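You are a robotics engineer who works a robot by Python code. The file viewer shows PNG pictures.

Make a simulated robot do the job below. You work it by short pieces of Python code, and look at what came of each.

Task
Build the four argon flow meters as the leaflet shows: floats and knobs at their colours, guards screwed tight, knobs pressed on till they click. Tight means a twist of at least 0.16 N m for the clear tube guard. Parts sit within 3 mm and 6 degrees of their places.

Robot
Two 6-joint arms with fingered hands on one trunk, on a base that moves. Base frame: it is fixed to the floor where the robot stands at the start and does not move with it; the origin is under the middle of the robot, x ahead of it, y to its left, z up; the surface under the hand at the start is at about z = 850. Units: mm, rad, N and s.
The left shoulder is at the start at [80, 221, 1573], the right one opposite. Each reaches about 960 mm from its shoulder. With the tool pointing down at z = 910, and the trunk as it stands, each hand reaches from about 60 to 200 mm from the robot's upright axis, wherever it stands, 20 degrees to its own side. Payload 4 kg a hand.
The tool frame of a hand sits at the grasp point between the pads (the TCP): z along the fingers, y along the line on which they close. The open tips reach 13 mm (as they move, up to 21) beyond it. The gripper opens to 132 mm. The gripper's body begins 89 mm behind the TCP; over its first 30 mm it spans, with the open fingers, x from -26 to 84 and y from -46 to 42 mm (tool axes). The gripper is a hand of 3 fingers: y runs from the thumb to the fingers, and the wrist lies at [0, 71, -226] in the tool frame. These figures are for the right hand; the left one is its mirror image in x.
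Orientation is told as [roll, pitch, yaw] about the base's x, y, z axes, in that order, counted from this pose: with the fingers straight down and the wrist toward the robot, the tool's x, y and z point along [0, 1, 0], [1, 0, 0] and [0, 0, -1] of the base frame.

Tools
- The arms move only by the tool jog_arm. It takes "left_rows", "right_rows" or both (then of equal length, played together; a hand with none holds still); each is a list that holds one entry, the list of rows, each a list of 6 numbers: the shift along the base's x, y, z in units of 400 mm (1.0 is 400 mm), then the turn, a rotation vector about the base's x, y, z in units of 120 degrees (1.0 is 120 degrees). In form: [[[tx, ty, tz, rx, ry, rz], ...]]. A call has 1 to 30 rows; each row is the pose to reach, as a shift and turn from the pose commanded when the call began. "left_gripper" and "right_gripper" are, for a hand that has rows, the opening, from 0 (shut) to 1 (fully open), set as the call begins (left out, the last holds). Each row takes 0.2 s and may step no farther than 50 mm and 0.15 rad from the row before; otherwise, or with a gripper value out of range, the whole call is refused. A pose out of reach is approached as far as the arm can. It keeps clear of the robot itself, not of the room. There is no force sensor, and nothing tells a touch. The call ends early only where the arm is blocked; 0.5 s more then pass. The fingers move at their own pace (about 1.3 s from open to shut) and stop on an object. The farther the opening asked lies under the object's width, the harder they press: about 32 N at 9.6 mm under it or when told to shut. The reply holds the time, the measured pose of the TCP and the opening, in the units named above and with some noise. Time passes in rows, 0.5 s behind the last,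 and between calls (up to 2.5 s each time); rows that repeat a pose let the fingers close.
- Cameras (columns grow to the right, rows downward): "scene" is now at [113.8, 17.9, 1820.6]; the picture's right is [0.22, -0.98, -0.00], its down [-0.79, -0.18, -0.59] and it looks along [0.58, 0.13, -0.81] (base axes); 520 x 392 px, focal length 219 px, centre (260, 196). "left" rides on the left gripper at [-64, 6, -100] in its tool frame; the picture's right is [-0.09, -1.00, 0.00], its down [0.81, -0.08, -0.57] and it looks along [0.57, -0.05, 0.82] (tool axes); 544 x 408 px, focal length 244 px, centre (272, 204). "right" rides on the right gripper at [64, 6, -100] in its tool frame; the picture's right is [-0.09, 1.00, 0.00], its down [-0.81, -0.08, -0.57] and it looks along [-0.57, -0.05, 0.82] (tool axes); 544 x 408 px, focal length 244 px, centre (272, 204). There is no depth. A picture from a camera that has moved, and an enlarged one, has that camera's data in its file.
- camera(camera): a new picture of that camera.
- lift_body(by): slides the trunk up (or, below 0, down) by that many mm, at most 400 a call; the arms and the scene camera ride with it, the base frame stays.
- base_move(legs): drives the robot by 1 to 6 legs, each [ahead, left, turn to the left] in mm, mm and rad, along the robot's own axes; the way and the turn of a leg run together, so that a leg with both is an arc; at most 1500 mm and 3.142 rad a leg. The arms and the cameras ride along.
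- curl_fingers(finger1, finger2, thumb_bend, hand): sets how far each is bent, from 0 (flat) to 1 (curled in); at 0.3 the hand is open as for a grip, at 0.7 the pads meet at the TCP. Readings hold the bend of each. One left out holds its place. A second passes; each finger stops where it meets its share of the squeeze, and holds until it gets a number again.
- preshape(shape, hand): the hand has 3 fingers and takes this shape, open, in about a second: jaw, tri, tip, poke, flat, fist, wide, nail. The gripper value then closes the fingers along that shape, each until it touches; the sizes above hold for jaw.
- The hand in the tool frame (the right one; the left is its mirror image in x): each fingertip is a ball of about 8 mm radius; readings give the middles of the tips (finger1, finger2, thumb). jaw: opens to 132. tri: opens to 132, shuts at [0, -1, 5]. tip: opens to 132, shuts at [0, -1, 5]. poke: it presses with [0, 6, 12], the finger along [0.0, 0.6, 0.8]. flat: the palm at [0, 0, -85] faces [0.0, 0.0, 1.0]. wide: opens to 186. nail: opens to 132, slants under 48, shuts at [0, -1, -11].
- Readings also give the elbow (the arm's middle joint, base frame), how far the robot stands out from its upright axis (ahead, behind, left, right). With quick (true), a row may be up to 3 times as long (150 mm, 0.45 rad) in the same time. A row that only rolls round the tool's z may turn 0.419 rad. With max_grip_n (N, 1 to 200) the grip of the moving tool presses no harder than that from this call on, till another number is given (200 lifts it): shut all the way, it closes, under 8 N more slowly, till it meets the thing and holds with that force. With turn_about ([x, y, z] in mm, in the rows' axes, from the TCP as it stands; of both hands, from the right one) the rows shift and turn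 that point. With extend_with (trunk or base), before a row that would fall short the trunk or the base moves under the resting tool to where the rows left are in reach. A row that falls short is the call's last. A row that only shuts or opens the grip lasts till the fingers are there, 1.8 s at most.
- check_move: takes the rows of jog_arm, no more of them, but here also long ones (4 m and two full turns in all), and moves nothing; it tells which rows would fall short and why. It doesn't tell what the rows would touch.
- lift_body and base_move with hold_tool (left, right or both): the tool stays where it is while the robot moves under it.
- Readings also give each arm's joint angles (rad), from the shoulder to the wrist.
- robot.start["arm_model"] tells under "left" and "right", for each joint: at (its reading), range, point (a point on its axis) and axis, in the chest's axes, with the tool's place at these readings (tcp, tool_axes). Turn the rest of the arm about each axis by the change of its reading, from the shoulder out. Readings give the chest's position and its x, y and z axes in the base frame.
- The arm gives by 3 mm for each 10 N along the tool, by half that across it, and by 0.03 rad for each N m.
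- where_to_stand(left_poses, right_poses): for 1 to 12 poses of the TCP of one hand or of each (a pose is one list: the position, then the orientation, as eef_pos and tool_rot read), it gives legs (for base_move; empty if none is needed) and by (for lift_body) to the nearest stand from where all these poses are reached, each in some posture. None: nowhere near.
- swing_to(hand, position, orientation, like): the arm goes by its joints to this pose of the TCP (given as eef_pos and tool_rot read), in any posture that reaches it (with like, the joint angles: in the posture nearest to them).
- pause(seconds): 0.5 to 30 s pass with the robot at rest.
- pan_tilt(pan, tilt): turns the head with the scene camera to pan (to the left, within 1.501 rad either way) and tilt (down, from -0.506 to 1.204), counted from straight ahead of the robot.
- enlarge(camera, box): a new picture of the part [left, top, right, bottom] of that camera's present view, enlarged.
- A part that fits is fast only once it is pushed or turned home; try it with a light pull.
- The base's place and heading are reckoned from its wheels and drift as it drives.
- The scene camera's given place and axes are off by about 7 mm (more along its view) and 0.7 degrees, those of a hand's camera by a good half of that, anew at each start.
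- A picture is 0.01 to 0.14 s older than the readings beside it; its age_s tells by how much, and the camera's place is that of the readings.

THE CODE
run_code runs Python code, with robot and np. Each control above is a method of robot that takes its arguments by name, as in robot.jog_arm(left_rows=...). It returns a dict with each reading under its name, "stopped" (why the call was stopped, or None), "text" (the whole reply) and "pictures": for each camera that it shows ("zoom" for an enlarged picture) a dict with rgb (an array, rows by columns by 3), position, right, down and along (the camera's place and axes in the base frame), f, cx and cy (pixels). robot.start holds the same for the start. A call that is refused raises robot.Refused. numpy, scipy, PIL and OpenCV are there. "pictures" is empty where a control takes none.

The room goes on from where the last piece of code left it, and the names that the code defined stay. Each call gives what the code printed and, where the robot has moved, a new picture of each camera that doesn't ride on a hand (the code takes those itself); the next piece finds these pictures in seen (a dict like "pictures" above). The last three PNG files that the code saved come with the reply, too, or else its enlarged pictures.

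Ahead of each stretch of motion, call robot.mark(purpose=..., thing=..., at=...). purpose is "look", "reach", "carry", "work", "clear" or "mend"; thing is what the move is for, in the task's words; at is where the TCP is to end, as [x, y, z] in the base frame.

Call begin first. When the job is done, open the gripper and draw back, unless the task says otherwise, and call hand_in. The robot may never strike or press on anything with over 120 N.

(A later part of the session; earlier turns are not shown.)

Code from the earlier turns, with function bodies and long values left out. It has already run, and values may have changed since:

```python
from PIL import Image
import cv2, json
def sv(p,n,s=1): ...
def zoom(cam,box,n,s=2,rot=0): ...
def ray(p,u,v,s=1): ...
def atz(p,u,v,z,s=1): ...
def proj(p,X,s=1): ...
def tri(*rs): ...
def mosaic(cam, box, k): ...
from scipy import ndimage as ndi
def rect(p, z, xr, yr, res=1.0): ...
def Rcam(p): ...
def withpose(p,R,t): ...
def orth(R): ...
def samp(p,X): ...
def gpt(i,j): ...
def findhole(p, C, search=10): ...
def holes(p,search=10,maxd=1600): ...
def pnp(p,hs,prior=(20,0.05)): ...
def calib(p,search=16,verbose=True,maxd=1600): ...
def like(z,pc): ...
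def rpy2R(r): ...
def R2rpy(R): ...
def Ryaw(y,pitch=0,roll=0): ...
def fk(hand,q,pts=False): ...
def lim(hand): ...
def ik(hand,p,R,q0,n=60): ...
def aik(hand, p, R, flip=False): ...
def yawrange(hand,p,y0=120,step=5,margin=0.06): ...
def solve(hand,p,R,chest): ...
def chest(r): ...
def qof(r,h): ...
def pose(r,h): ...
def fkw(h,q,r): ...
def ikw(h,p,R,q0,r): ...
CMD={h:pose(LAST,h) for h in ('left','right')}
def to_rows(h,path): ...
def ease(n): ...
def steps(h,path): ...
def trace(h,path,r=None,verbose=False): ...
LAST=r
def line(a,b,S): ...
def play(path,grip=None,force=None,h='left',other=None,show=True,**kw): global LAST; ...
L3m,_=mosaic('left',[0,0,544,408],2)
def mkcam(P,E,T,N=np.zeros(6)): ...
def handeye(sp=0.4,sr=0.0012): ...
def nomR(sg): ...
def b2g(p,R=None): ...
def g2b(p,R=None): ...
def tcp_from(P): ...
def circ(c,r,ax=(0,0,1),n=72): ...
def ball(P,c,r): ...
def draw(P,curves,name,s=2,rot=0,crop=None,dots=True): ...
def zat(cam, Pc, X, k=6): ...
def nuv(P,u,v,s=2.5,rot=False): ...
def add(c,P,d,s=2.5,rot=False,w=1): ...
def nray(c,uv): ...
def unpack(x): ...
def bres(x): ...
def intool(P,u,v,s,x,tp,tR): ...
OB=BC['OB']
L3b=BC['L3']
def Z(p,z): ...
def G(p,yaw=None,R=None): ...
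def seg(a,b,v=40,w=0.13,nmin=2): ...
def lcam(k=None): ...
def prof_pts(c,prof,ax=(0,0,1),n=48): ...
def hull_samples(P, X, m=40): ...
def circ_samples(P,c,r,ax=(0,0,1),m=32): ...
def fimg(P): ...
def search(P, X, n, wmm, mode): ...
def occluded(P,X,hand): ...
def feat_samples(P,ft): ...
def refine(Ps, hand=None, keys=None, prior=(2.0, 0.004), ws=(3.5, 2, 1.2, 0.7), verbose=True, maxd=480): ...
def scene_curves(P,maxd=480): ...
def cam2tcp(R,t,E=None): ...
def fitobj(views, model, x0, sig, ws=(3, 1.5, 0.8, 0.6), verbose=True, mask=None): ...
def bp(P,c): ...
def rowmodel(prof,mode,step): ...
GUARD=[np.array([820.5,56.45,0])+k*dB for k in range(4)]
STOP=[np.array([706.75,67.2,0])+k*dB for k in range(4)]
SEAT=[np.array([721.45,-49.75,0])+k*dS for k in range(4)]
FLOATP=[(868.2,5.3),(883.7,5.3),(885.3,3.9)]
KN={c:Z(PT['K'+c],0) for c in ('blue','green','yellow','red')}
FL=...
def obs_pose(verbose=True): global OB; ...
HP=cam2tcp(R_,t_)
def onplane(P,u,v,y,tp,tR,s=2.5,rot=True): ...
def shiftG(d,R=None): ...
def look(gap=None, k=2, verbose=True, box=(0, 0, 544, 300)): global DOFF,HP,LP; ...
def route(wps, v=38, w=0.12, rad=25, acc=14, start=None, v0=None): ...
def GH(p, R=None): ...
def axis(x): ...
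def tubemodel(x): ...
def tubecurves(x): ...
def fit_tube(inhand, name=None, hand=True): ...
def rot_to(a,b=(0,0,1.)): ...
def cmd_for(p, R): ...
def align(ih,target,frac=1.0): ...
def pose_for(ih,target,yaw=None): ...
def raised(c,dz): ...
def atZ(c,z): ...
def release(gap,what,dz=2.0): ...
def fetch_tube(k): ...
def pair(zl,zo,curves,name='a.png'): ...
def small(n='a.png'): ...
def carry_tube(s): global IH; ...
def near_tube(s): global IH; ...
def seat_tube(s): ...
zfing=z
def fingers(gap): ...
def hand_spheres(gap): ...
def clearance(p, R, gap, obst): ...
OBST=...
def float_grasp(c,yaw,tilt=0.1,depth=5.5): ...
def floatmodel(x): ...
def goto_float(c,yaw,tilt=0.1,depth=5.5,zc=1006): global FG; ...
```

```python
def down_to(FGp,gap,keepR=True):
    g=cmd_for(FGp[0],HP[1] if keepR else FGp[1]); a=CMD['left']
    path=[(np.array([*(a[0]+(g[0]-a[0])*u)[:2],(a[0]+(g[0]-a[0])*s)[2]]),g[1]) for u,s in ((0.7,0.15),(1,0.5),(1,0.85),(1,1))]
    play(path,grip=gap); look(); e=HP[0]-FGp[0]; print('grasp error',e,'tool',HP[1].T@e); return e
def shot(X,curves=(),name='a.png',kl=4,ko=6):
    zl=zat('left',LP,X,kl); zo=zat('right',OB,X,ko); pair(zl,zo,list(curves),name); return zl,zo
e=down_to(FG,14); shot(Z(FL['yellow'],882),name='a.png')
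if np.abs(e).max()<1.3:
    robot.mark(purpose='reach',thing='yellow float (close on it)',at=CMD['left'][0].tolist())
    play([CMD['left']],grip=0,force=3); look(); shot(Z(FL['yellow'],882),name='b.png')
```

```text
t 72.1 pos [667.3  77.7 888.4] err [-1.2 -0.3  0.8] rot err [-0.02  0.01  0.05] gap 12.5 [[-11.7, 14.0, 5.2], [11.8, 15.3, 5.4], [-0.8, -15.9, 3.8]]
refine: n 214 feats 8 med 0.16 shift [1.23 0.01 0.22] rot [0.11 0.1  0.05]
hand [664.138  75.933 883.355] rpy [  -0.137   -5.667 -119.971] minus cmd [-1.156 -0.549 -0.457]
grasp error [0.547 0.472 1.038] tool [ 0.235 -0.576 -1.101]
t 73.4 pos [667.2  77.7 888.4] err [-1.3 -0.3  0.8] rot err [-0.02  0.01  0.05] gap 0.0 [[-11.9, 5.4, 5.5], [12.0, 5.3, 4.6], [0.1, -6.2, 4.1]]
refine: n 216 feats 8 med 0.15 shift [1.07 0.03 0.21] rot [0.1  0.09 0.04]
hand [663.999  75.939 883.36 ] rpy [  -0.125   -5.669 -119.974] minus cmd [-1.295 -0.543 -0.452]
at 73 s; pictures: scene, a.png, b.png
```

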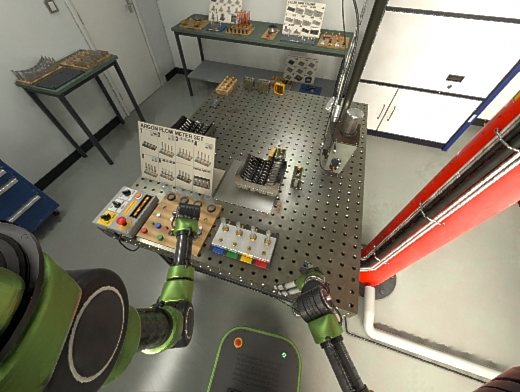

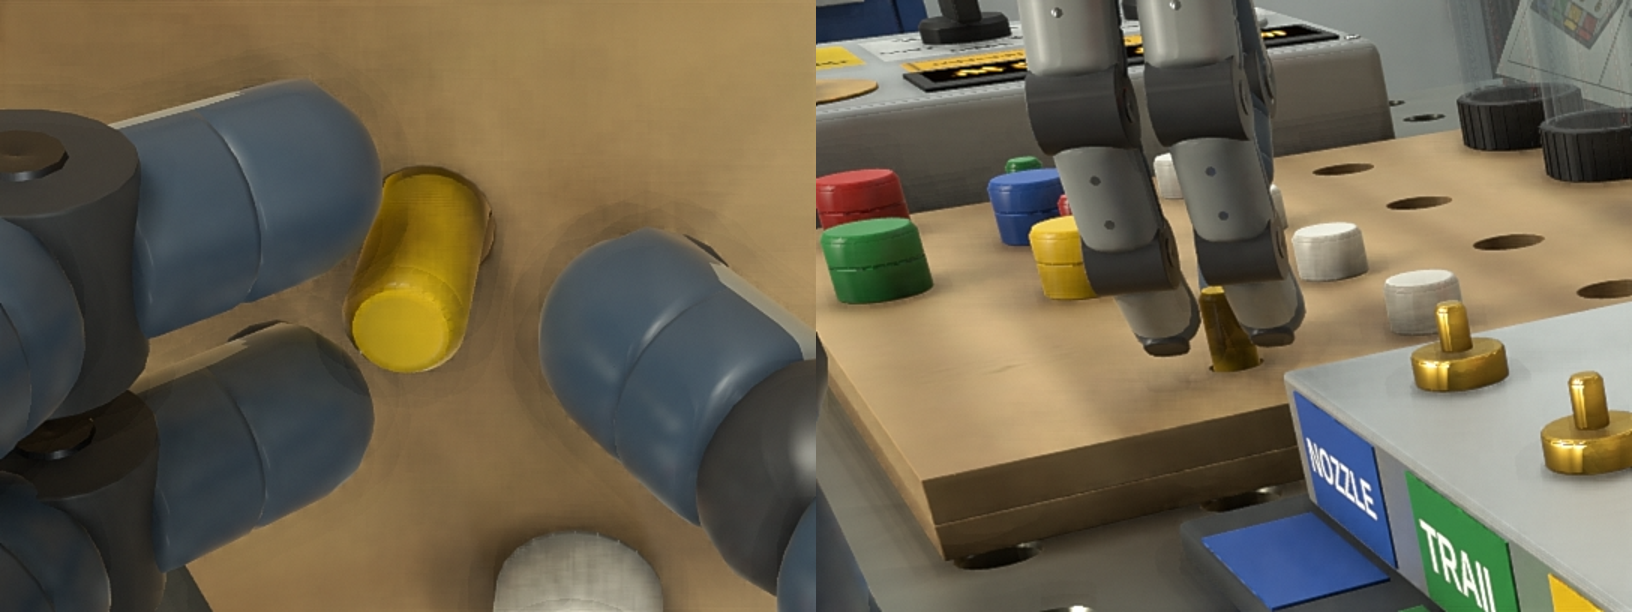

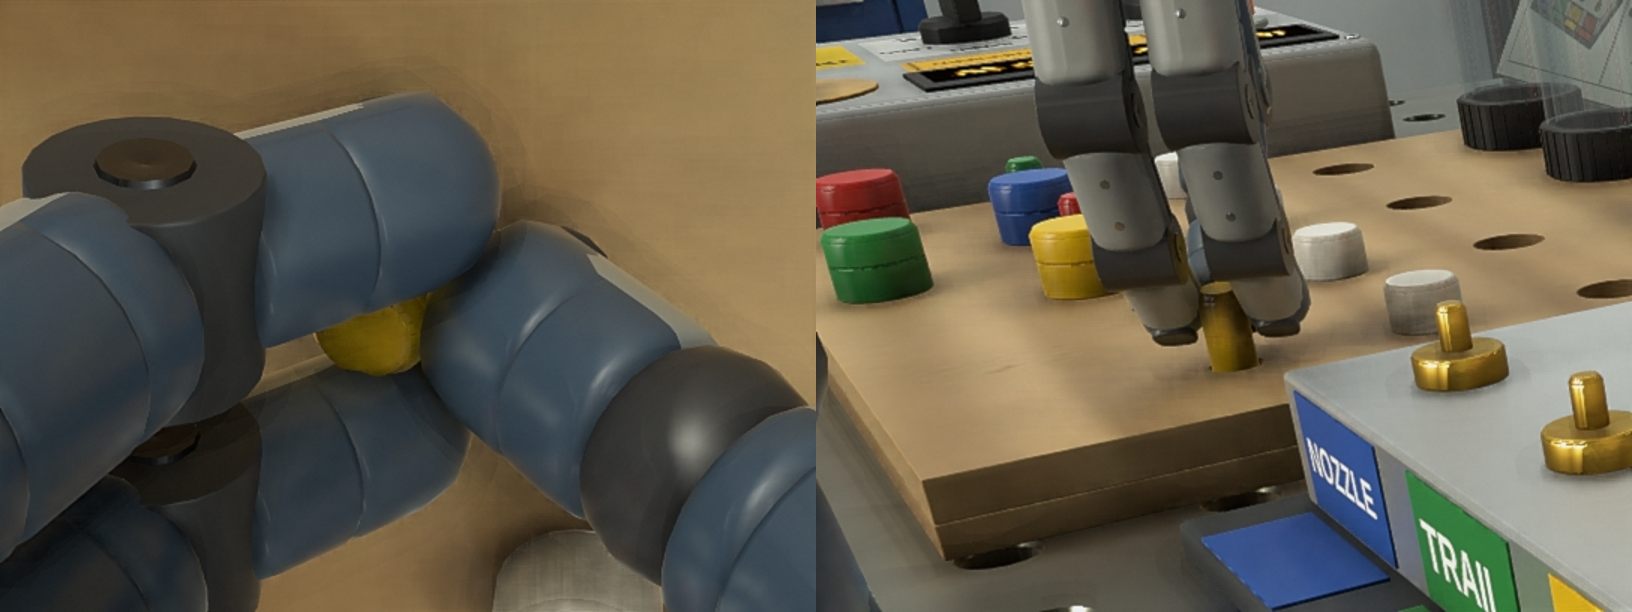

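```python
zo_a=zat('right',OB,Z(FL['yellow'],882),6); zl_a=zat('left',LP,Z(FL['yellow'],882),6)
robot.mark(purpose='carry',thing='yellow float (start of the lift)',at=raised(CMD['left'],4)[0].tolist())
play([raised(CMD['left'],2),raised(CMD['left'],4)]); look()
zo_b=zat('right',OB,Z(FL['yellow'],882),6); zl_b=zat('left',LP,Z(FL['yellow'],886),6)
im=Image.new('RGB',(1600,1400))
for i,(a,b) in enumerate(((zl_a,zo_a),(zl_b,zo_b))):
    im.paste(draw(a,[],None,1.7).crop((60,0,860,694)),(0,700*i)); im.paste(draw(b,[],None,5,180).crop((960,670,1760,1370)),(800,700*i))
im.save('a.png')
```

```text
t 74.3 pos [669.3  78.  892.6] err [0.8 0.  1. ] rot err [-0.07  0.04  0.05] gap 0.0 [[-12.5, 4.6, 4.0], [12.1, 4.8, 5.2], [0.1, -5.4, 3.9]]
refine: n 230 feats 8 med 0.16 shift [ 0.72  0.48 -0.17] rot [0.11 0.06 0.01]
hand [663.959  76.833 887.756] rpy [  -0.105   -5.701 -119.962] minus cmd [-1.335  0.351 -0.056]
at 74 s; pictures: scene, a.png
```

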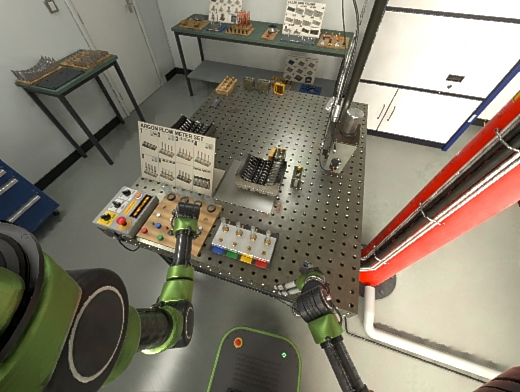

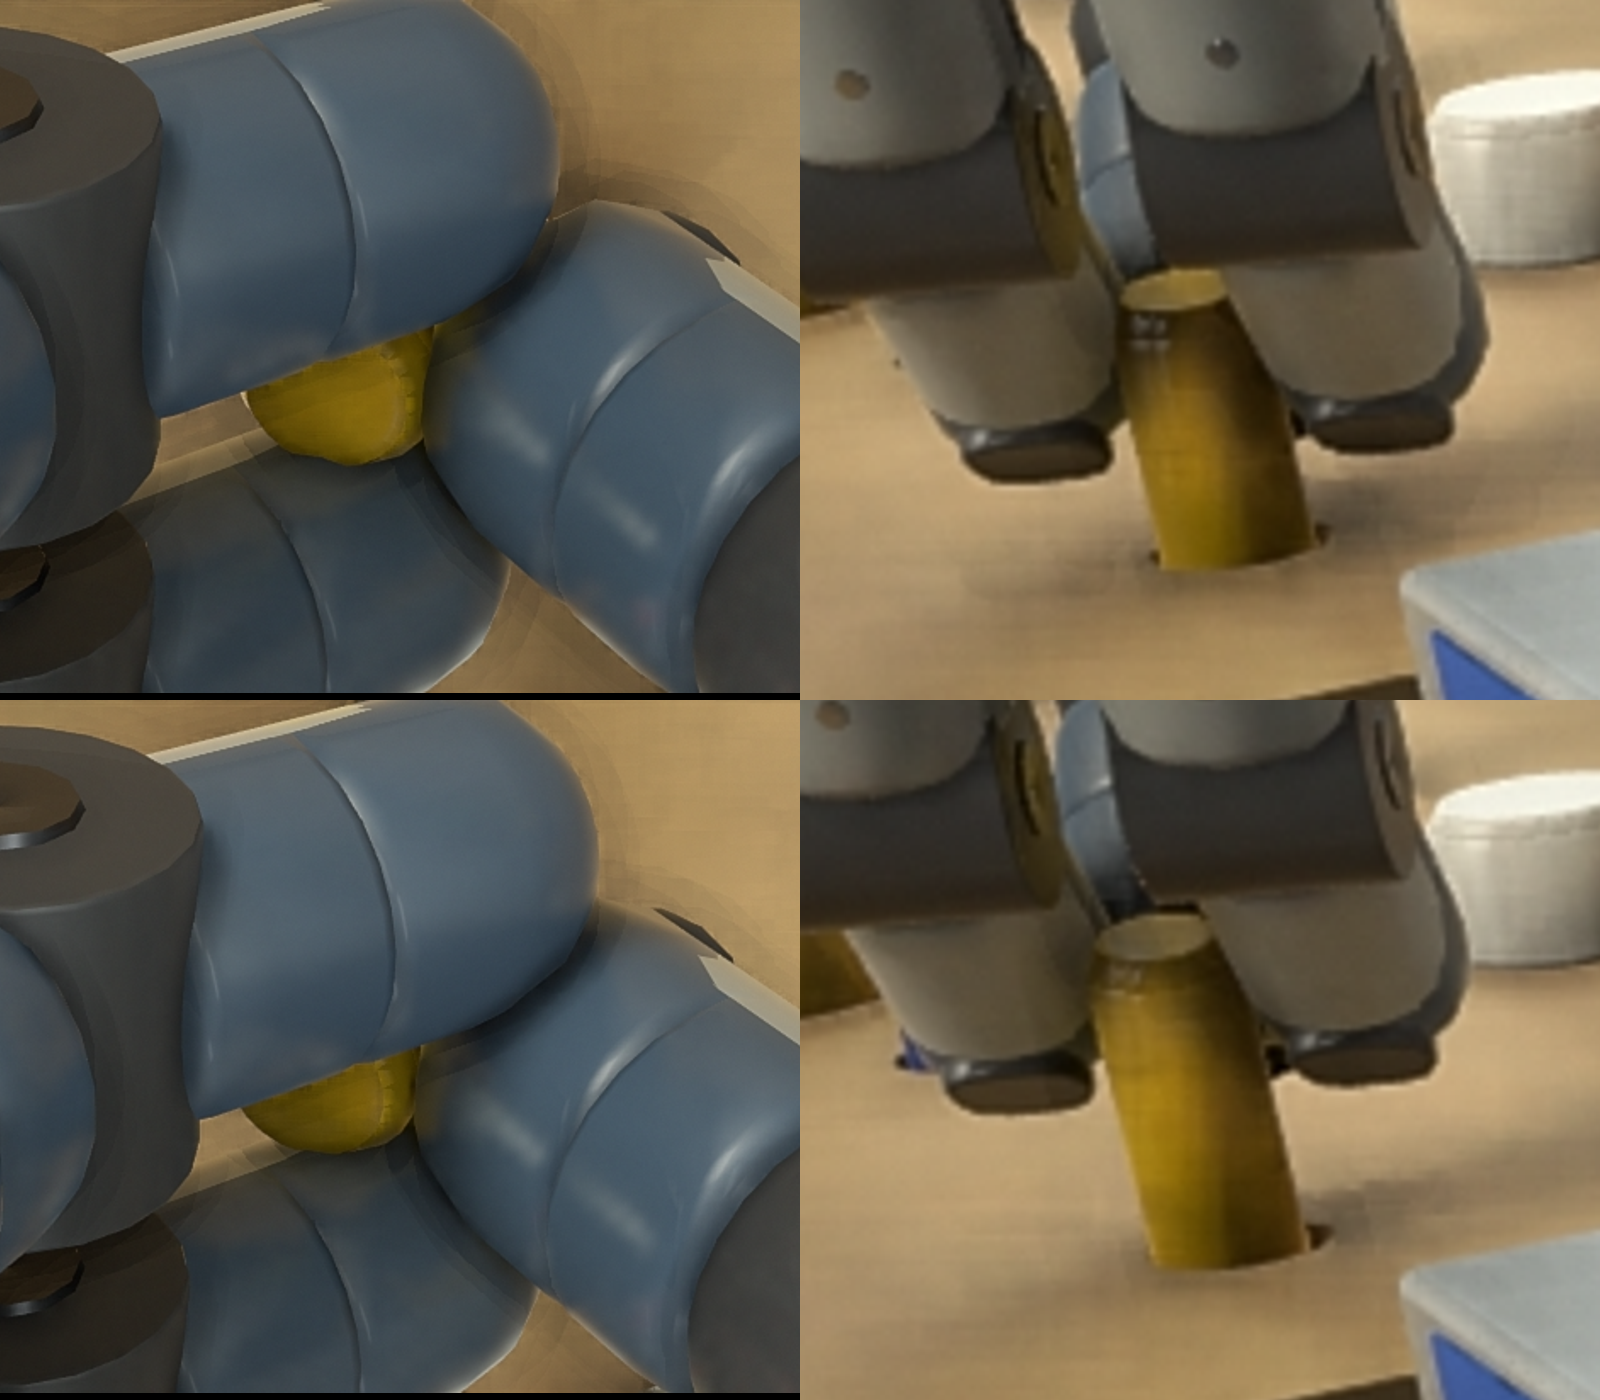

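```python
robot.mark(purpose='mend',thing='yellow float: set back and grip anew between thumb and one finger',at=raised(CMD['left'],-5)[0].tolist())
play([raised(CMD['left'],-2.5),raised(CMD['left'],-5)],show=False)
play([CMD['left']],grip=17,force=8); look()
zl,zo=shot(Z(FL['yellow'],882),[circ(Z(FL['yellow'],885.3),3.9)],name='a.png')
```

```text
t 76.1 pos [667.3  77.4 887.8] err [-1.2 -0.6  1.2] rot err [-0.02  0.01  0.05] gap 18.9 [[-12.1, 16.6, 4.6], [11.9, 17.2, 4.8], [0.7, -17.5, 4.0]]
refine: n 216 feats 8 med 0.15 shift [ 0.74 -0.73  0.43] rot [ 0.08  0.12 -0.02]
hand [663.159  76.361 883.527] rpy [  -0.124   -5.681 -119.969] minus cmd [-2.135 -0.121  0.714]
at 76 s; pictures: scene, a.png
```

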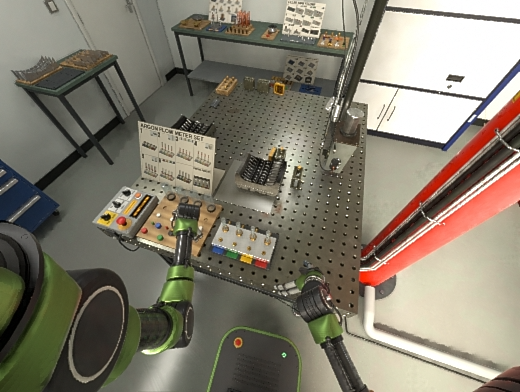

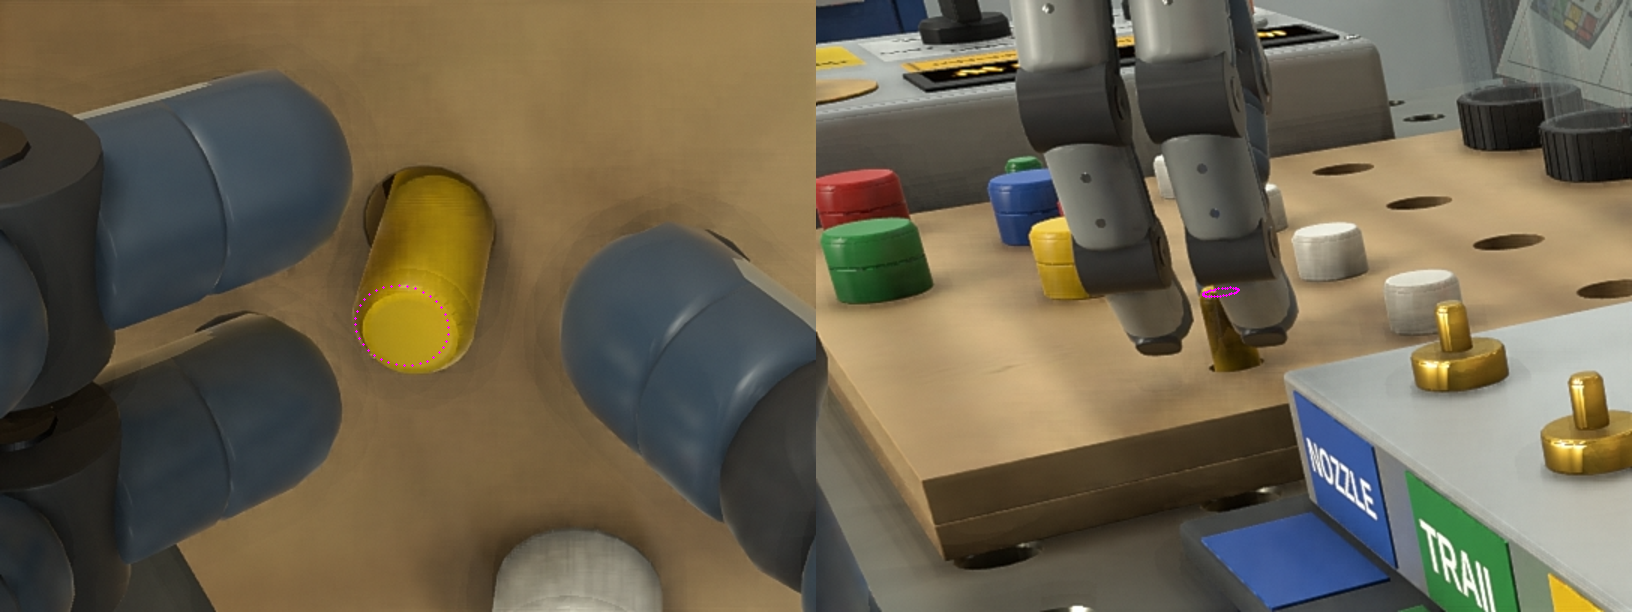

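```python
def locate_float(c):
    zl=zat('left',LP,Z(FL[c],880),4)
    x=fitobj([(zl,(*HP,LAST['left_finger_gap']))],lambda x:[('hull',prof_pts([x[0],x[1],0],[(h,r+x[2]) for h,r in FLOATP]),'edge')],[*FL[c][:2],0],[1.5,1.5,.1],ws=(1.5,1,.6))
    print('float off',x[:2]-FL[c][:2]); FL[c]=Z(x,0)
FPOS=np.array([-6.3,0.2,3.0])
def float_grasp(c,yaw,tilt=0.1,depth=6.0,fp=None):
    ih=(FPOS if fp is None else np.array(fp,float),np.array([0,tilt,-1.0])/np.hypot(1,tilt)); return pose_for(ih,Z(FL[c],885.3-depth),np.radians(yaw))
locate_float('yellow'); FG=float_grasp('yellow',-120)
g=cmd_for(FG[0],HP[1]); print(g[0]-CMD['left'][0])
play(line(CMD['left'],g,[0.6,1.0])); look(); e=HP[0]-FG[0]; print('err tool',HP[1].T@e)
shot(Z(FL['yellow'],882),[circ(Z(FL['yellow'],885.3),3.9)],name='a.png')
if np.abs(e[:2]).max()<1.0:
    play([CMD['left']],grip=3,force=8); look(); shot(Z(FL['yellow'],882),[circ(Z(FL['yellow'],885.3),3.9)],name='b.png')
```

```text
fit [660.31  72.51  -0.01] sd [0.21 0.17 0.09] n 20 med 0.07
float off [-0.186  1.006]
[ 2.881 -6.562 -1.261]
t 77.0 pos [670.6  70.1 886.5] err [-0.8 -1.3  1.1] rot err [0.01 0.06 0.15] gap 18.4 [[-12.1, 16.6, 4.6], [11.9, 17.2, 4.8], [0.7, -17.5, 4.0]]
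refine: n 199 feats 7 med 0.17 shift [ 0.43 -0.24  0.41] rot [0.08 0.09 0.03]
hand [666.004  69.331 881.672] rpy [  -0.177   -5.689 -119.925] minus cmd [-2.147 -0.579  0.121]
err tool [0.22  0.342 0.63 ]
t 78.4 pos [670.7  70.  886.4] err [-0.7 -1.4  1. ] rot err [-0.02  0.01  0.05] gap 5.1 [[-11.8, 12.1, 5.1], [12.9, 3.9, 3.2], [0.3, -7.5, 3.0]]
refine: n 200 feats 7 med 0.17 shift [ 0.54 -0.19  0.29] rot [ 0.04  0.08 -0.02]
hand [666.15   69.238 881.595] rpy [  -0.14    -5.722 -119.99 ] minus cmd [-2.    -0.672  0.044]
at 78 s; pictures: scene, a.png, b.png
```

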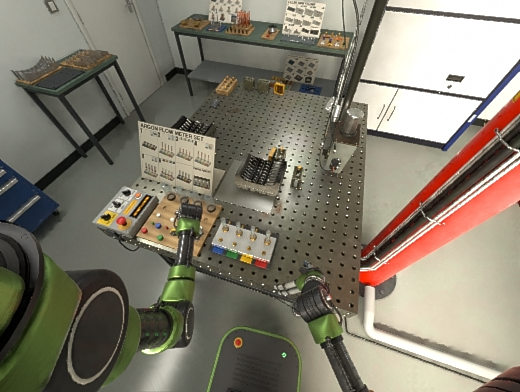

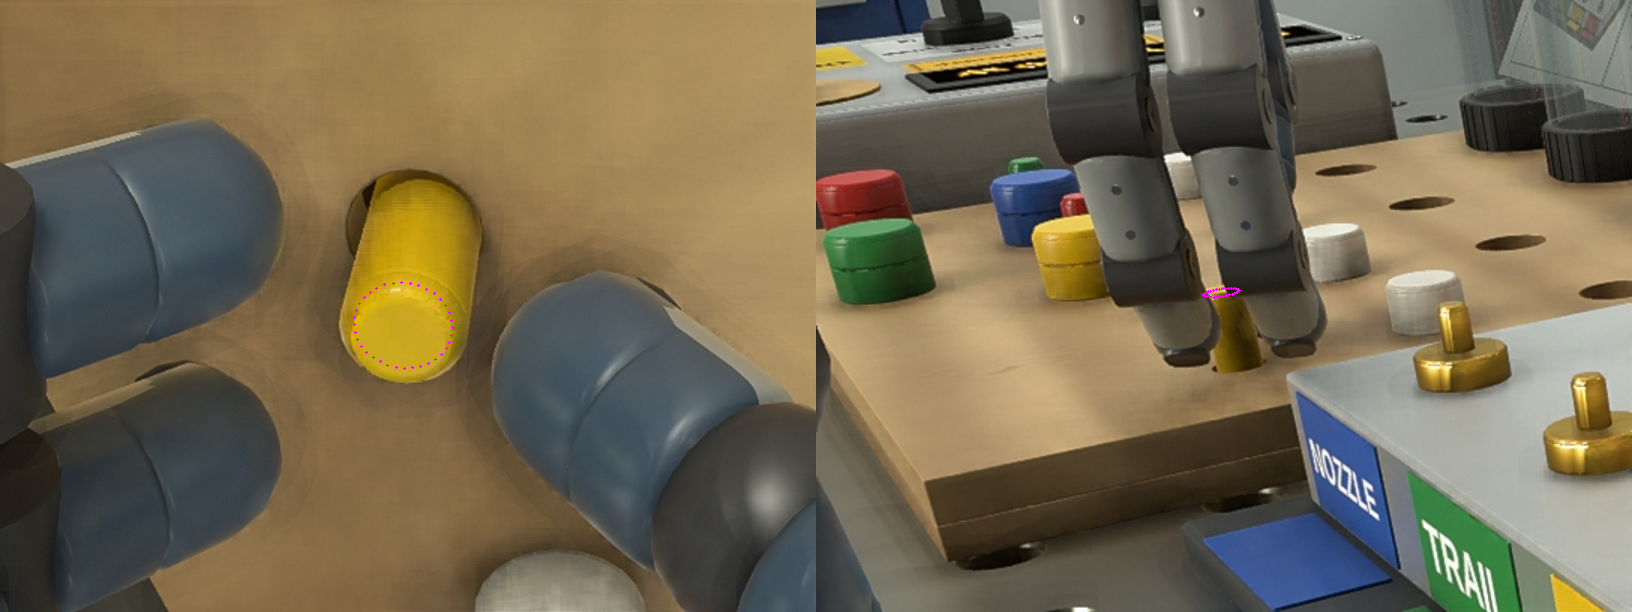

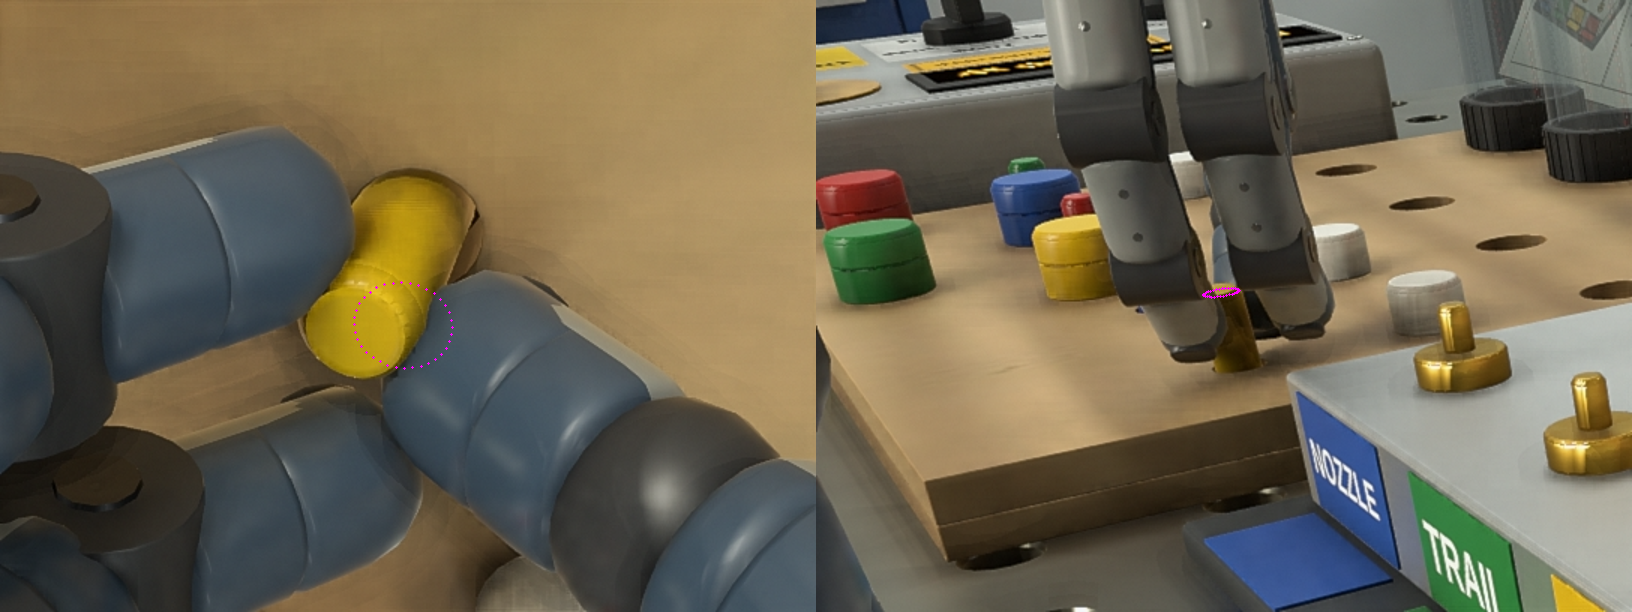

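```python
d=HP[1]@np.array([0,-3.0,0]); d[2]=0
robot.mark(purpose='carry',thing='yellow float to the yellow tube',at=g2b(Z(SEAT[2],995)).tolist())
play([shiftG(d*0.8+[0,0,0.7]),shiftG(d+[0,0,3]),shiftG(d+[0,0,5.5])]); look(); shot(Z(FL['yellow'],886),[],name='a.png')
```

```text
t 79.4 pos [671.4  73.7 891.5] err [-1.5 -0.3  0.6] rot err [-0.07  0.04  0.05] gap 4.1 [[-11.4, 10.3, 5.2], [12.3, 5.4, 4.2], [-0.1, -10.4, 2.4]]
refine: n 215 feats 8 med 0.14 shift [ 0.39 -0.29  0.17] rot [0.03 0.08 0.04]
hand [667.194  72.321 886.877] rpy [  -0.135   -5.701 -119.977] minus cmd [-2.448 -0.173 -0.174]
at 79 s; pictures: scene, a.png
```

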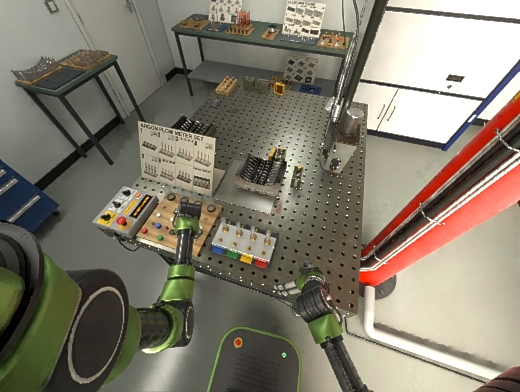

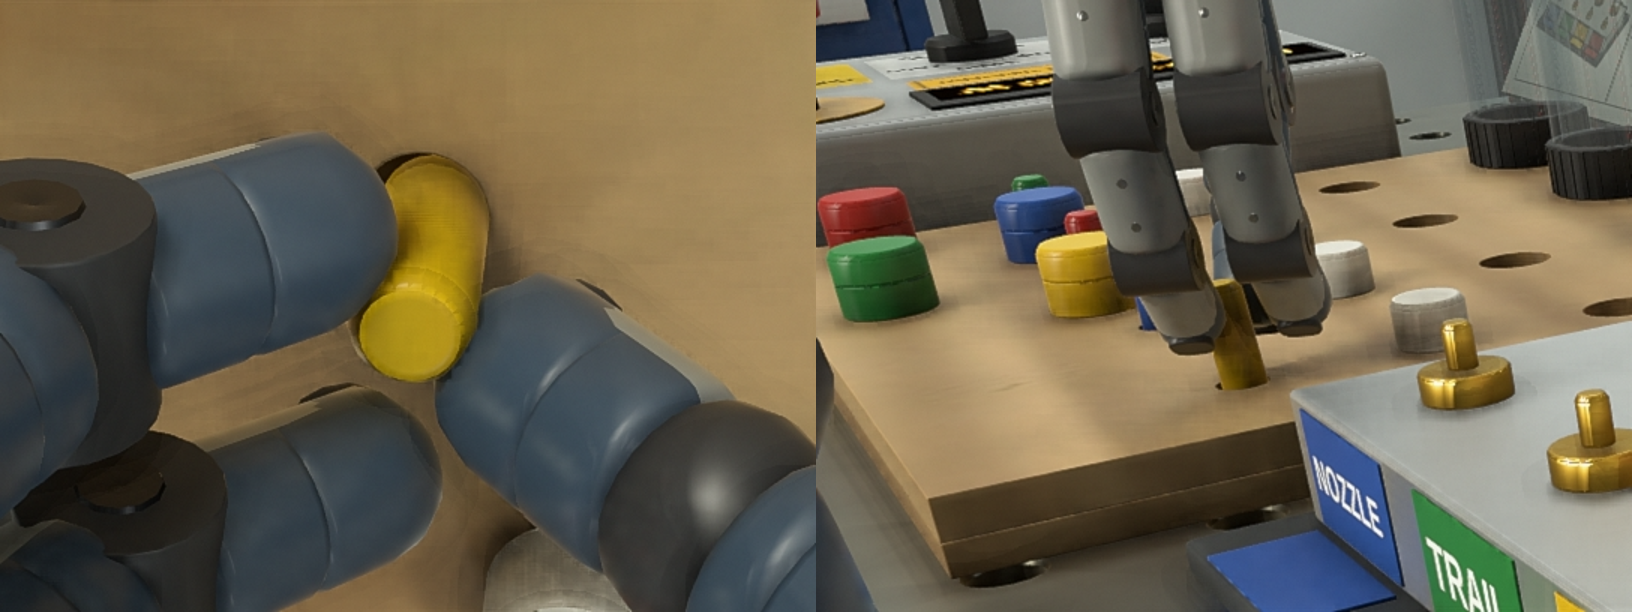

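```python
play([raised(CMD['left'],d) for d in (4,10,16,19)]); look()
FLEN=27.6
def fit_float(ih,name='a.png',L=None,sigL=0.05):
    # ih: (top, axis) in the tool frame; returns x=(top, tilt, length) and (bottom, axis) in the tool frame
    L=L or FLEN; t=HP[0]+HP[1]@ih[0]; a=HP[1]@ih[1]; zl=zat('left',LP,t-a*14,5); zo=zat('right',OB,t-a*14,6); hd=(*HP,LAST['left_finger_gap'])
    x=fitobj([(zl,None),(zo,None)],lambda x:[(f[0],f[1],FMODE) for f in floatmodel(x)],[*t,a[0]/a[2],a[1]/a[2],L],[2,2,2,.1,.1,sigL],ws=(2.5,1.5,1,0.6,0.5))
    im=Image.new('RGB',(1632,612))
    im.paste(draw(zl,[np.repeat(hull_samples(zl,floatmodel(x)[0][1])[0],2,0)],None,1.5),(0,0)); im.paste(draw(zo,[np.repeat(hull_samples(zo,floatmodel(x)[0][1])[0],2,0)],None,3,180).crop((408,306,1224,918)),(816,0)); im.save(name)
    b=x[:3]-axis(x)*x[5]; it=(HP[1].T@(x[:3]-HP[0]),HP[1].T@axis(x)); ib=(HP[1].T@(b-HP[0]),it[1])
    print('bottom',b,'tilt deg',np.degrees(x[3:5]),'top in hand',it[0],it[1]); return x,it,ib
CV={'yellow':(1,0.75,0.05),'blue':(0.15,0.3,0.8),'red':(1,0.12,0.12),'green':(0.15,0.8,0.3)}
def colourness(I,c):
    I=I+4; s=I.sum(-1); r,g,b=I[...,0]/s,I[...,1]/s,I[...,2]/s
    return {'yellow':(0.22-b)*5,'blue':(b-r-0.27)*4,'red':(r-0.55)*5,'green':(g-0.43)*7,'white':(I[...,2]-120)/80}[c]
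_search=search
def search(P,X,n,wmm,mode):
    if not mode.startswith('c:'): return _search(P,X,n,wmm,mode)
    c=mode[2:]
    if '_c'+c not in P: P['_c'+c]=np.clip(colourness(fimg(P),c),-0.5,0.5).astype(np.float32)
    img=P['_c'+c]; H,W=img.shape
    uv=proj(P,X); pxmm=P['f']/((X-P['position'])@P['along']); w=np.maximum(2.5,wmm*pxmm); K=41; t=np.linspace(-1,1,K)[None,:]*w[:,None]
    def at(dt):
        q=uv[:,None,:]+(t+dt)[...,None]*n[:,None,:]-0.5
        return cv2.remap(img,q[...,0].astype(np.float32),q[...,1].astype(np.float32),cv2.INTER_LINEAR,borderMode=cv2.BORDER_REPLICATE)
    g=at(-1.2)-at(1.2); i=np.argmax(g,1); r=np.arange(len(i)); ok=(i>0)&(i<K-1)&(g[r,i]>0.2)
    wt=np.maximum(g-0.7*g[r,i][:,None],0)*(np.abs(t-t[r,i][:,None])<3); off=(wt*t).sum(1)/(wt.sum(1)+1e-9)
    ok&=(uv[:,0]>w+2)&(uv[:,0]<W-w-2)&(uv[:,1]>w+2)&(uv[:,1]<H-w-2)
    return uv+off[:,None]*n,ok,pxmm
FMODE='c:yellow'
x,IT,IB=fit_float((np.array([-6.3,0.8,-2.6]),np.array([0,0.1,-1.])),'a.png',sigL=3)
```

```text
t 80.8 pos [670.3  74.4 909.9] err [-2.6  0.4  0. ] rot err [-0.02  0.01  0.05] gap 3.1 [[-11.4, 10.3, 5.2], [12.3, 5.4, 4.2], [0.3, -10.2, 3.6]]
refine: n 281 feats 13 med 0.12 shift [ 0.51 -0.15 -0.59] rot [ 0.08  0.12 -0.04]
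hand [667.18   72.24  905.822] rpy [  -0.178   -5.692 -120.003] minus cmd [-2.462 -0.255 -0.229]
fit [659.86  73.46 909.66  -0.03  -0.11  28.22] sd [0.24 0.3  0.28 0.01 0.03 0.32] n 44 med 0.15
bottom [660.643  76.645 881.63 ] tilt deg [-1.604 -6.503] top in hand [-6.964  2.97  -3.542] [ 0.029  0.209 -0.977]
at 81 s; pictures: scene, a.png
```

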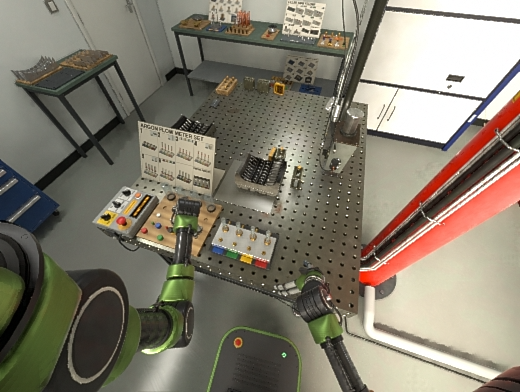

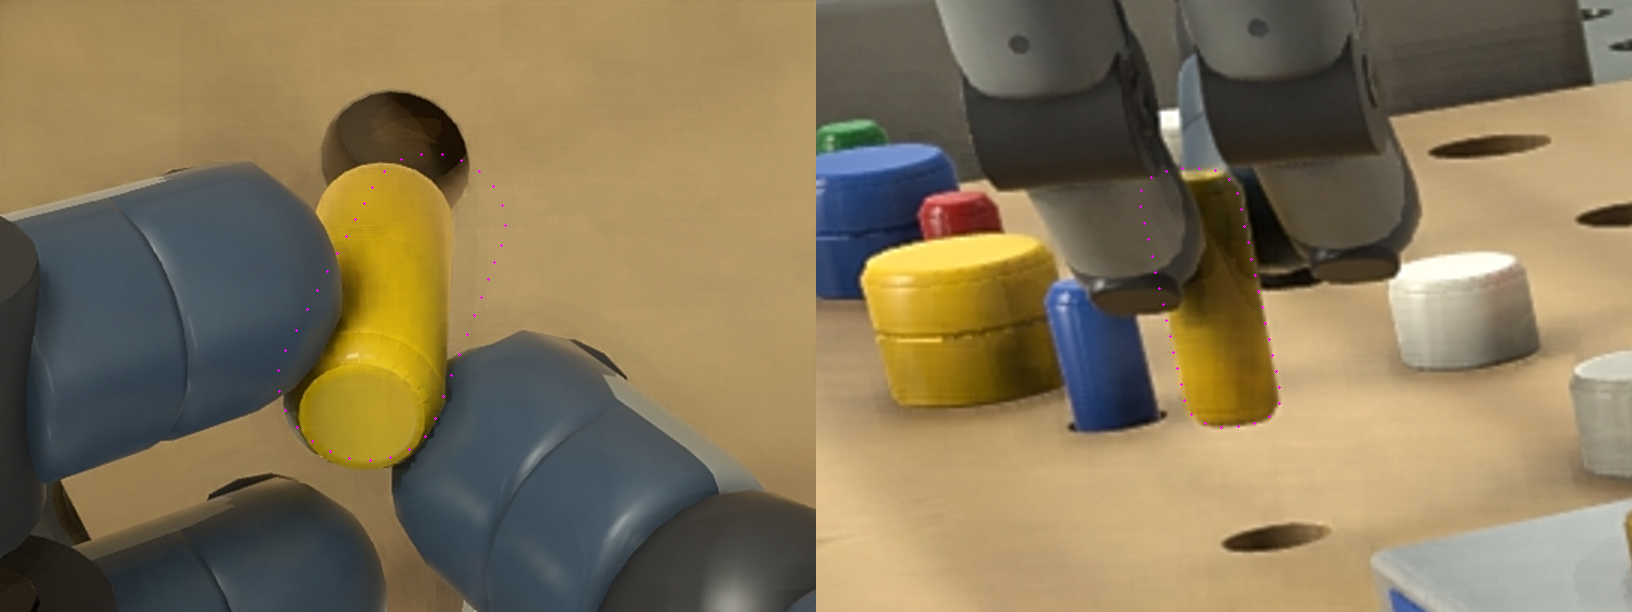

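```python
def hidden(P,X,margin=1.0):
    # is X hidden behind (or at the rim of) a finger, by the fingertip readings
    tp,tR=HP; ft=np.array(LAST['left_fingertips'],float); o=P['position']; D=X-o; L=np.linalg.norm(D,axis=1); D=D/L[:,None]; bad=np.zeros(len(X),bool)
    caps=[]
    for i in (0,1): caps+=fingers((ft[i,1]+0.8-7.7)/0.505)[3*i:3*i+2]
    caps+=fingers((-ft[2,1]+0.3-7.9)/0.5)[6:8]
    for a,b,r in caps:
        for s in np.linspace(0,1,10):
            c=tp+tR@(np.array(a)*(1-s)+np.array(b)*s)-o; t=D@c; d2=c@c-t*t; rr=r+margin
            bad|=(d2<rr*rr)&(t-np.sqrt(np.maximum(rr*rr-d2,0))<L)
    return bad
def cimg(P,c):
    if '_c'+c not in P: P['_c'+c]=np.clip(colourness(fimg(P),c),-0.5,0.5).astype(np.float32)
    return P['_c'+c]
def sil_score(P,pts,c,dmm=0.8):
    X,n=hull_samples(P,pts,40); ok=~hidden(P,X); img=cimg(P,c); uv=proj(P,X)-0.5; d=(dmm*P['f']/((X-P['position'])@P['along']))[:,None]*n
    f=lambda q:ndi.map_coordinates(img,[q[:,1],q[:,0]],order=1,mode='nearest')
    return ((f(uv-d)-f(uv+d))*ok).sum()
def fit_held(it,prof,c,name='a.png',grip=6.0,tiltsig=0.1,rng=0.21,kl=5,mid=14):
    # it: (top, axis) in the tool frame; prof: (height from the top, radius) lists of convex pieces
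    t=HP[0]+HP[1]@it[0]; a=HP[1]@it[1]; a/=np.linalg.norm(a); zl=zat('left',LP,t-a*mid,kl); zo=zat('right',OB,t-a*mid,6)
    model=lambda x:[('hull',prof_pts(x[:3],p,axis(x),n=32),'c:'+c) for p in prof]
    x=np.array([*t,a[0]/a[2],a[1]/a[2]]); g=t-a*grip
    def sc(v):
        y=x.copy(); y[3:]+=v[3:]; y[:3]=g+v[:3]+axis(y)*grip
        return sum(sil_score(P,f[1],c) for P in (zl,zo) for f in model(y)),y
    v=np.zeros(5); best=sc(v)[0]
    for tx in np.linspace(-rng,rng,7):
        for ty in np.linspace(-rng,rng,7):
            s=sc(np.array([0,0,0,tx,ty]))[0]
            if s>best: best=s; v=np.array([0,0,0,tx,ty])
    for st in (1.2,0.6):
        for rep in range(4):
            imp=False
            for i in range(5):
                for sg in (1,-1):
                    w=v.copy(); w[i]+=sg*st*(1 if i<3 else 0.04); s=sc(w)[0]
                    if s>best: best=s; v=w; imp=True
            if not imp: break
    x=fitobj([(zl,None),(zo,None)],model,sc(v)[1],[2,2,2,tiltsig,tiltsig],ws=(1.2,0.8,0.6,0.5),mask=lambda P,X,n,k:~hidden(P,X))
    def cv(P):
        out=[]
        for f in model(x):
            X,n=hull_samples(P,f[1],60); hd=hidden(P,X); out+=[(np.repeat(X[~hd],2,0),(255,0,255))] if (~hd).sum()>10 else []
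        return out
    im=Image.new('RGB',(1632,612)); im.paste(draw(zl,cv(zl),None,1.5),(0,0)); im.paste(draw(zo,cv(zo),None,3,180).crop((408,306,1224,918)),(816,0)); im.save(name)
    Lh=-min(h for p in prof for h,r in p); b=x[:3]-axis(x)*Lh; it=(HP[1].T@(x[:3]-HP[0]),HP[1].T@axis(x)); ib=(HP[1].T@(b-HP[0]),it[1])
    print('bottom',b,'tilt deg',np.degrees(x[3:5]),'top in hand',it[0],it[1]); fit_held.z=(zl,zo); return x,it,ib
FPROF=[[(0,3.9),(-1.5,5.25),(-26.5,5.25),(-28,3.9)]]
x,IT,IB=fit_held((np.array([-6.3,0.8,-2.6]),np.array([0,0.1,-1.])),FPROF,'yellow')
```

```text
fit [660.08  73.77 910.04   0.02   0.02] sd [0.15 0.17 0.14 0.01 0.02] n 49 med 0.09
bottom [659.502  73.102 882.057] tilt deg [1.187 1.363] top in hand [-6.924  2.634 -3.958] [ 0.003  0.068 -0.998]
at 81 s; pictures: a.png
```

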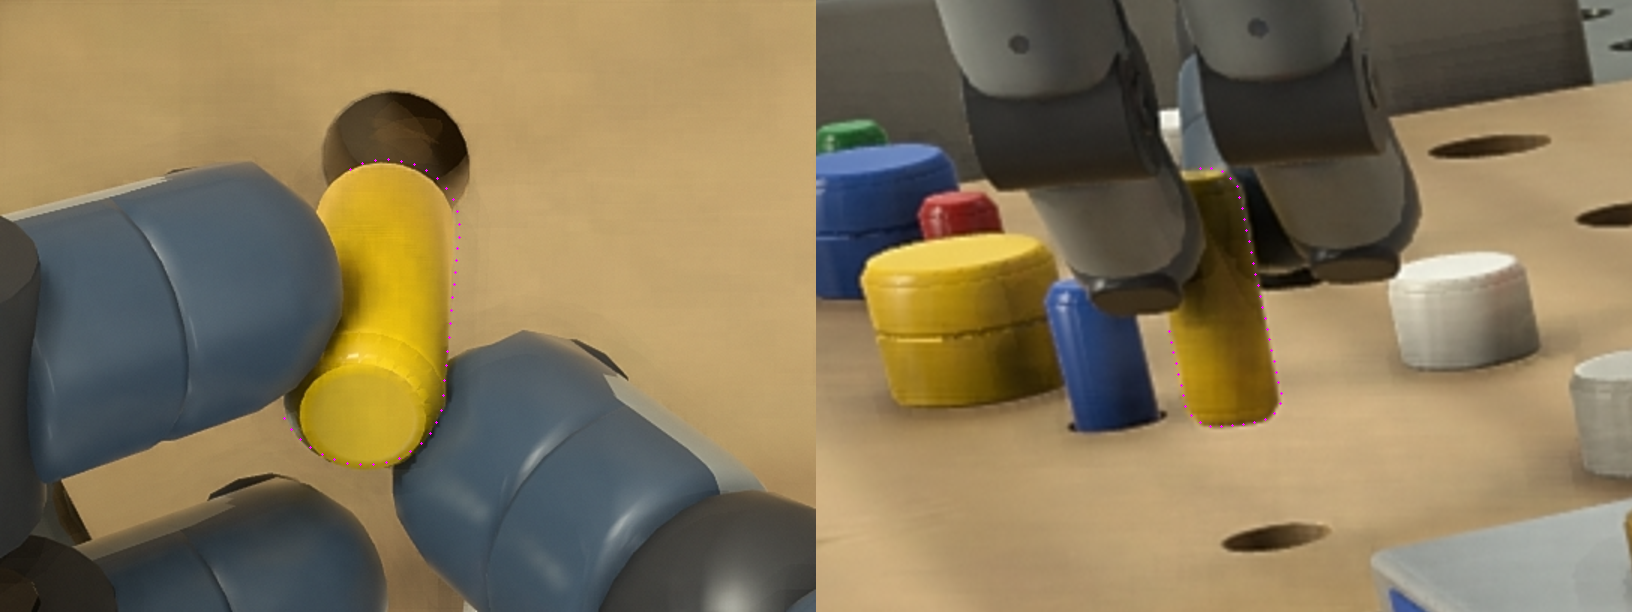

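```python
TUB=[np.array([*Z(SEAT[k],885.9),0,0,8.98]) for k in range(4)]
def fit_standing(s,verbose=True):
    mid=Z(SEAT[s],935); zl=zat('left',LP,mid,3); zo=zat('right',OB,mid,4)
    x=fitobj([(zl,(*HP,LAST['left_finger_gap'])),(zo,None)],tubemodel,TUB[s],[.6,.6,.3,.01,.01,.05],ws=(1.5,1,0.6,0.5),verbose=False)
    TUB[s]=x; top=x[:3]+axis(x)*90
    if verbose: print('tube',s,'top',top,'off',top[:2]-SEAT[s][:2],'tilt',np.degrees(x[3:5]),'n',fitobj.n,fitobj.med.round(2))
    return top
def ttop(s): return TUB[s][:3]+axis(TUB[s])*90
def carry_small(ib,s,yaw,what,zc=1020,hover=6):
    h=GH(*pose_for(ib,ttop(s)+[0,0,hover],np.radians(yaw)))
    path=route([atZ(CMD['left'],zc),atZ(h,zc),h],rad=[70,10]); print(len(path),trace('left',path))
    robot.mark(purpose='carry',thing=what,at=raised(h,-15)[0].tolist())
    W=np.array([b2g(p+R@ib[0]) for p,R in path]); W=np.concatenate([np.linspace(a,b,8) for a,b in zip(W,W[1:])])
    near=np.min([np.hypot(*(W[:,:2]-SEAT[k][:2]).T) for k in range(4)],0)<40
    print('lowest near tubes',W[near,2].min().round(1)); assert W[near,2].min()>ttop(s)[2]+hover-2
    play(path); look(); obs_pose(False)
DOFF=np.array([-1.9,-0.6,0.2])
carry_small(IB,2,-120,'yellow float to the yellow tube')
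top=fit_standing(2); x,IT,IB=fit_held(IT,FPROF,'yellow',rng=0.12); print('off',x[:3]-axis(x)*28-top)
```

```text
13 (np.float64(0.28), array([-0.326,  0.206,  1.676, -0.622, -1.711, -1.909]))
lowest near tubes 981.7
t 84.1 pos [ 721.  -180.3 1009.5] err [-1.2 -0.   0.1] rot err [-0.11 -0.01 -0.  ] gap 3.8 [[-11.4, 10.3, 5.2], [12.5, 7.9, 4.1], [0.3, -10.2, 3.6]]
refine: n 860 feats 34 med 0.16 shift [ 0.87  0.18 -0.3 ] rot [ 0.02  0.03 -0.01]
hand [ 717.29  -182.549 1004.756] rpy [   0.186   -3.915 -120.008] minus cmd [-0.746 -0.574 -0.835]
tube 2 top [ 708.291 -181.226  975.845] off [-0.659 -0.076] tilt [-0.288 -0.162] n 280 0.12
fit [ 710.01 -181.14 1008.67   -0.03    0.  ] sd [0.18 0.15 0.16 0.01 0.01] n 49 med 0.08
bottom [ 710.969 -181.254  980.684] tilt deg [-1.973  0.225] top in hand [-6.999  2.687 -3.759] [-0.029  0.082 -0.996]
off [ 2.678 -0.027  4.839]
at 84 s; pictures: scene, a.png
```

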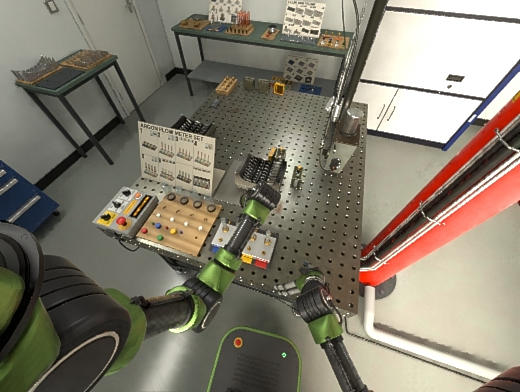

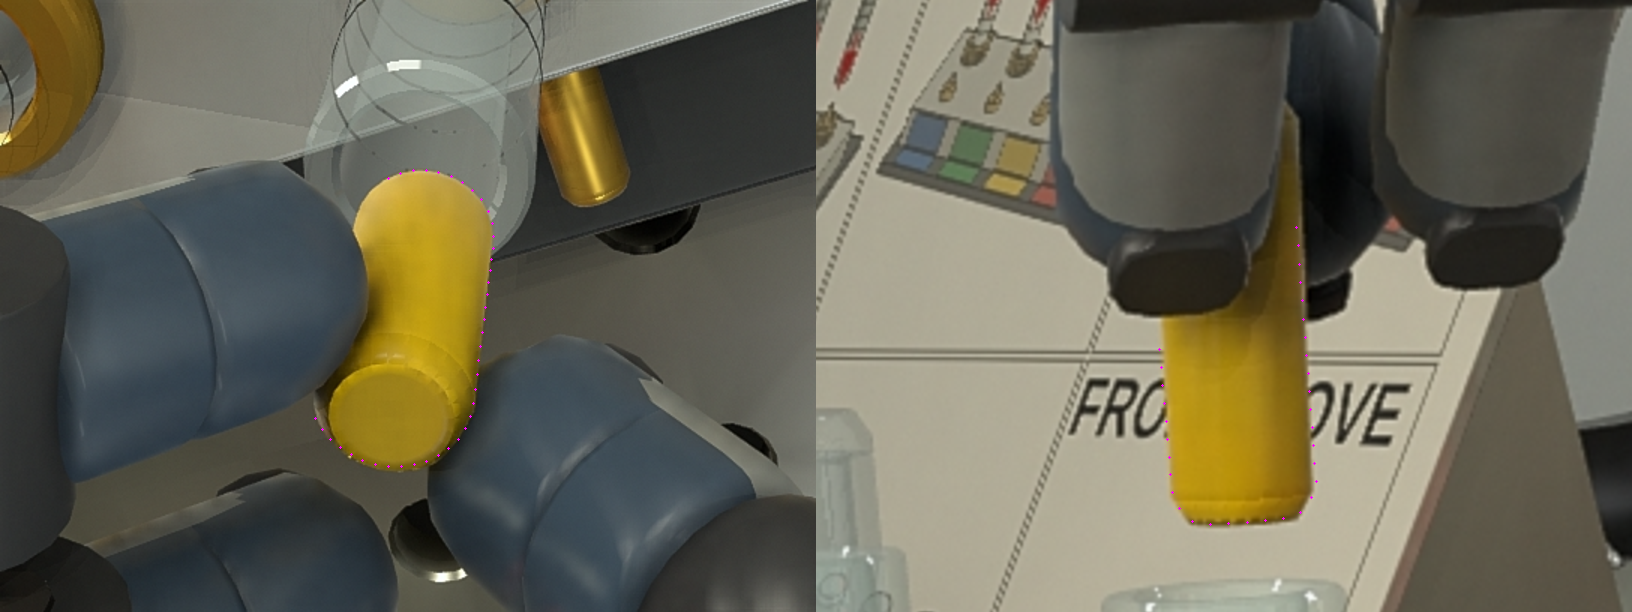

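```python
FPROF=[[(0,3.8),(-1.3,5.05),(-26.7,5.05),(-28,3.8)]]
def centre_small(s,prof,c,h=2.0,frac=1.0,**kw):
    global IT,IB
    top=ttop(s); play(line(CMD['left'],align(IB,top+[0,0,h],frac),[0.6,1.0])); look(); obs_pose(False)
    top=fit_standing(s); x,IT,IB=fit_held(IT,prof,c,rng=0.06,**kw); off=HP[0]+HP[1]@IB[0]-top; print('off',off); return off
def insert_float(s,c):
    top=ttop(s); path=[align(IB,top+[0,0,h],0) for h in (0.8,-2.5,-6.5,-9)]
    play(path); look(verbose=False); obs_pose(False); top=fit_standing(s)
    shot(top,[circ(top,8.9)],name='b.png')
off=centre_small(2,FPROF,'yellow')
if np.hypot(*off[:2])<1.3: insert_float(2,'yellow')
```

```text
t 85.0 pos [ 719.4 -181.  1006.7] err [-1.  -0.6  0.4] rot err [ 0.18  0.3  -0.06] gap 3.9 [[-11.4, 10.3, 5.2], [12.3, 7.1, 5.1], [0.3, -10.2, 3.6]]
refine: n 900 feats 35 med 0.15 shift [ 0.72 -0.44 -0.19] rot [ 0.07  0.12 -0.03]
hand [ 715.345 -182.869 1002.073] rpy [  -1.887   -4.668 -119.89 ] minus cmd [-0.838 -0.827 -0.442]
tube 2 top [ 708.232 -181.283  975.841] off [-0.718 -0.133] tilt [-0.362 -0.282] n 271 0.13
fit [ 708.64 -181.6  1006.34    0.     -0.01] sd [0.16 0.14 0.15 0.01 0.01] n 51 med 0.07
bottom [ 708.593 -181.206  978.338] tilt deg [ 0.093 -0.808] top in hand [-6.576  2.582 -3.851] [-0.024  0.093 -0.995]
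off [0.361 0.077 2.498]
t 86.2 pos [ 719.3 -179.8  994.2] err [-0.7  0.6 -0.6] rot err [ 0.18  0.3  -0.06] gap 3.9 [[-11.4, 10.3, 5.2], [12.3, 7.1, 5.1], [0.3, -10.2, 3.6]]
tube 2 top [ 708.181 -181.268  975.859] off [-0.769 -0.118] tilt [-0.334 -0.221] n 273 0.11
at 86 s; pictures: scene, a.png, b.png
```

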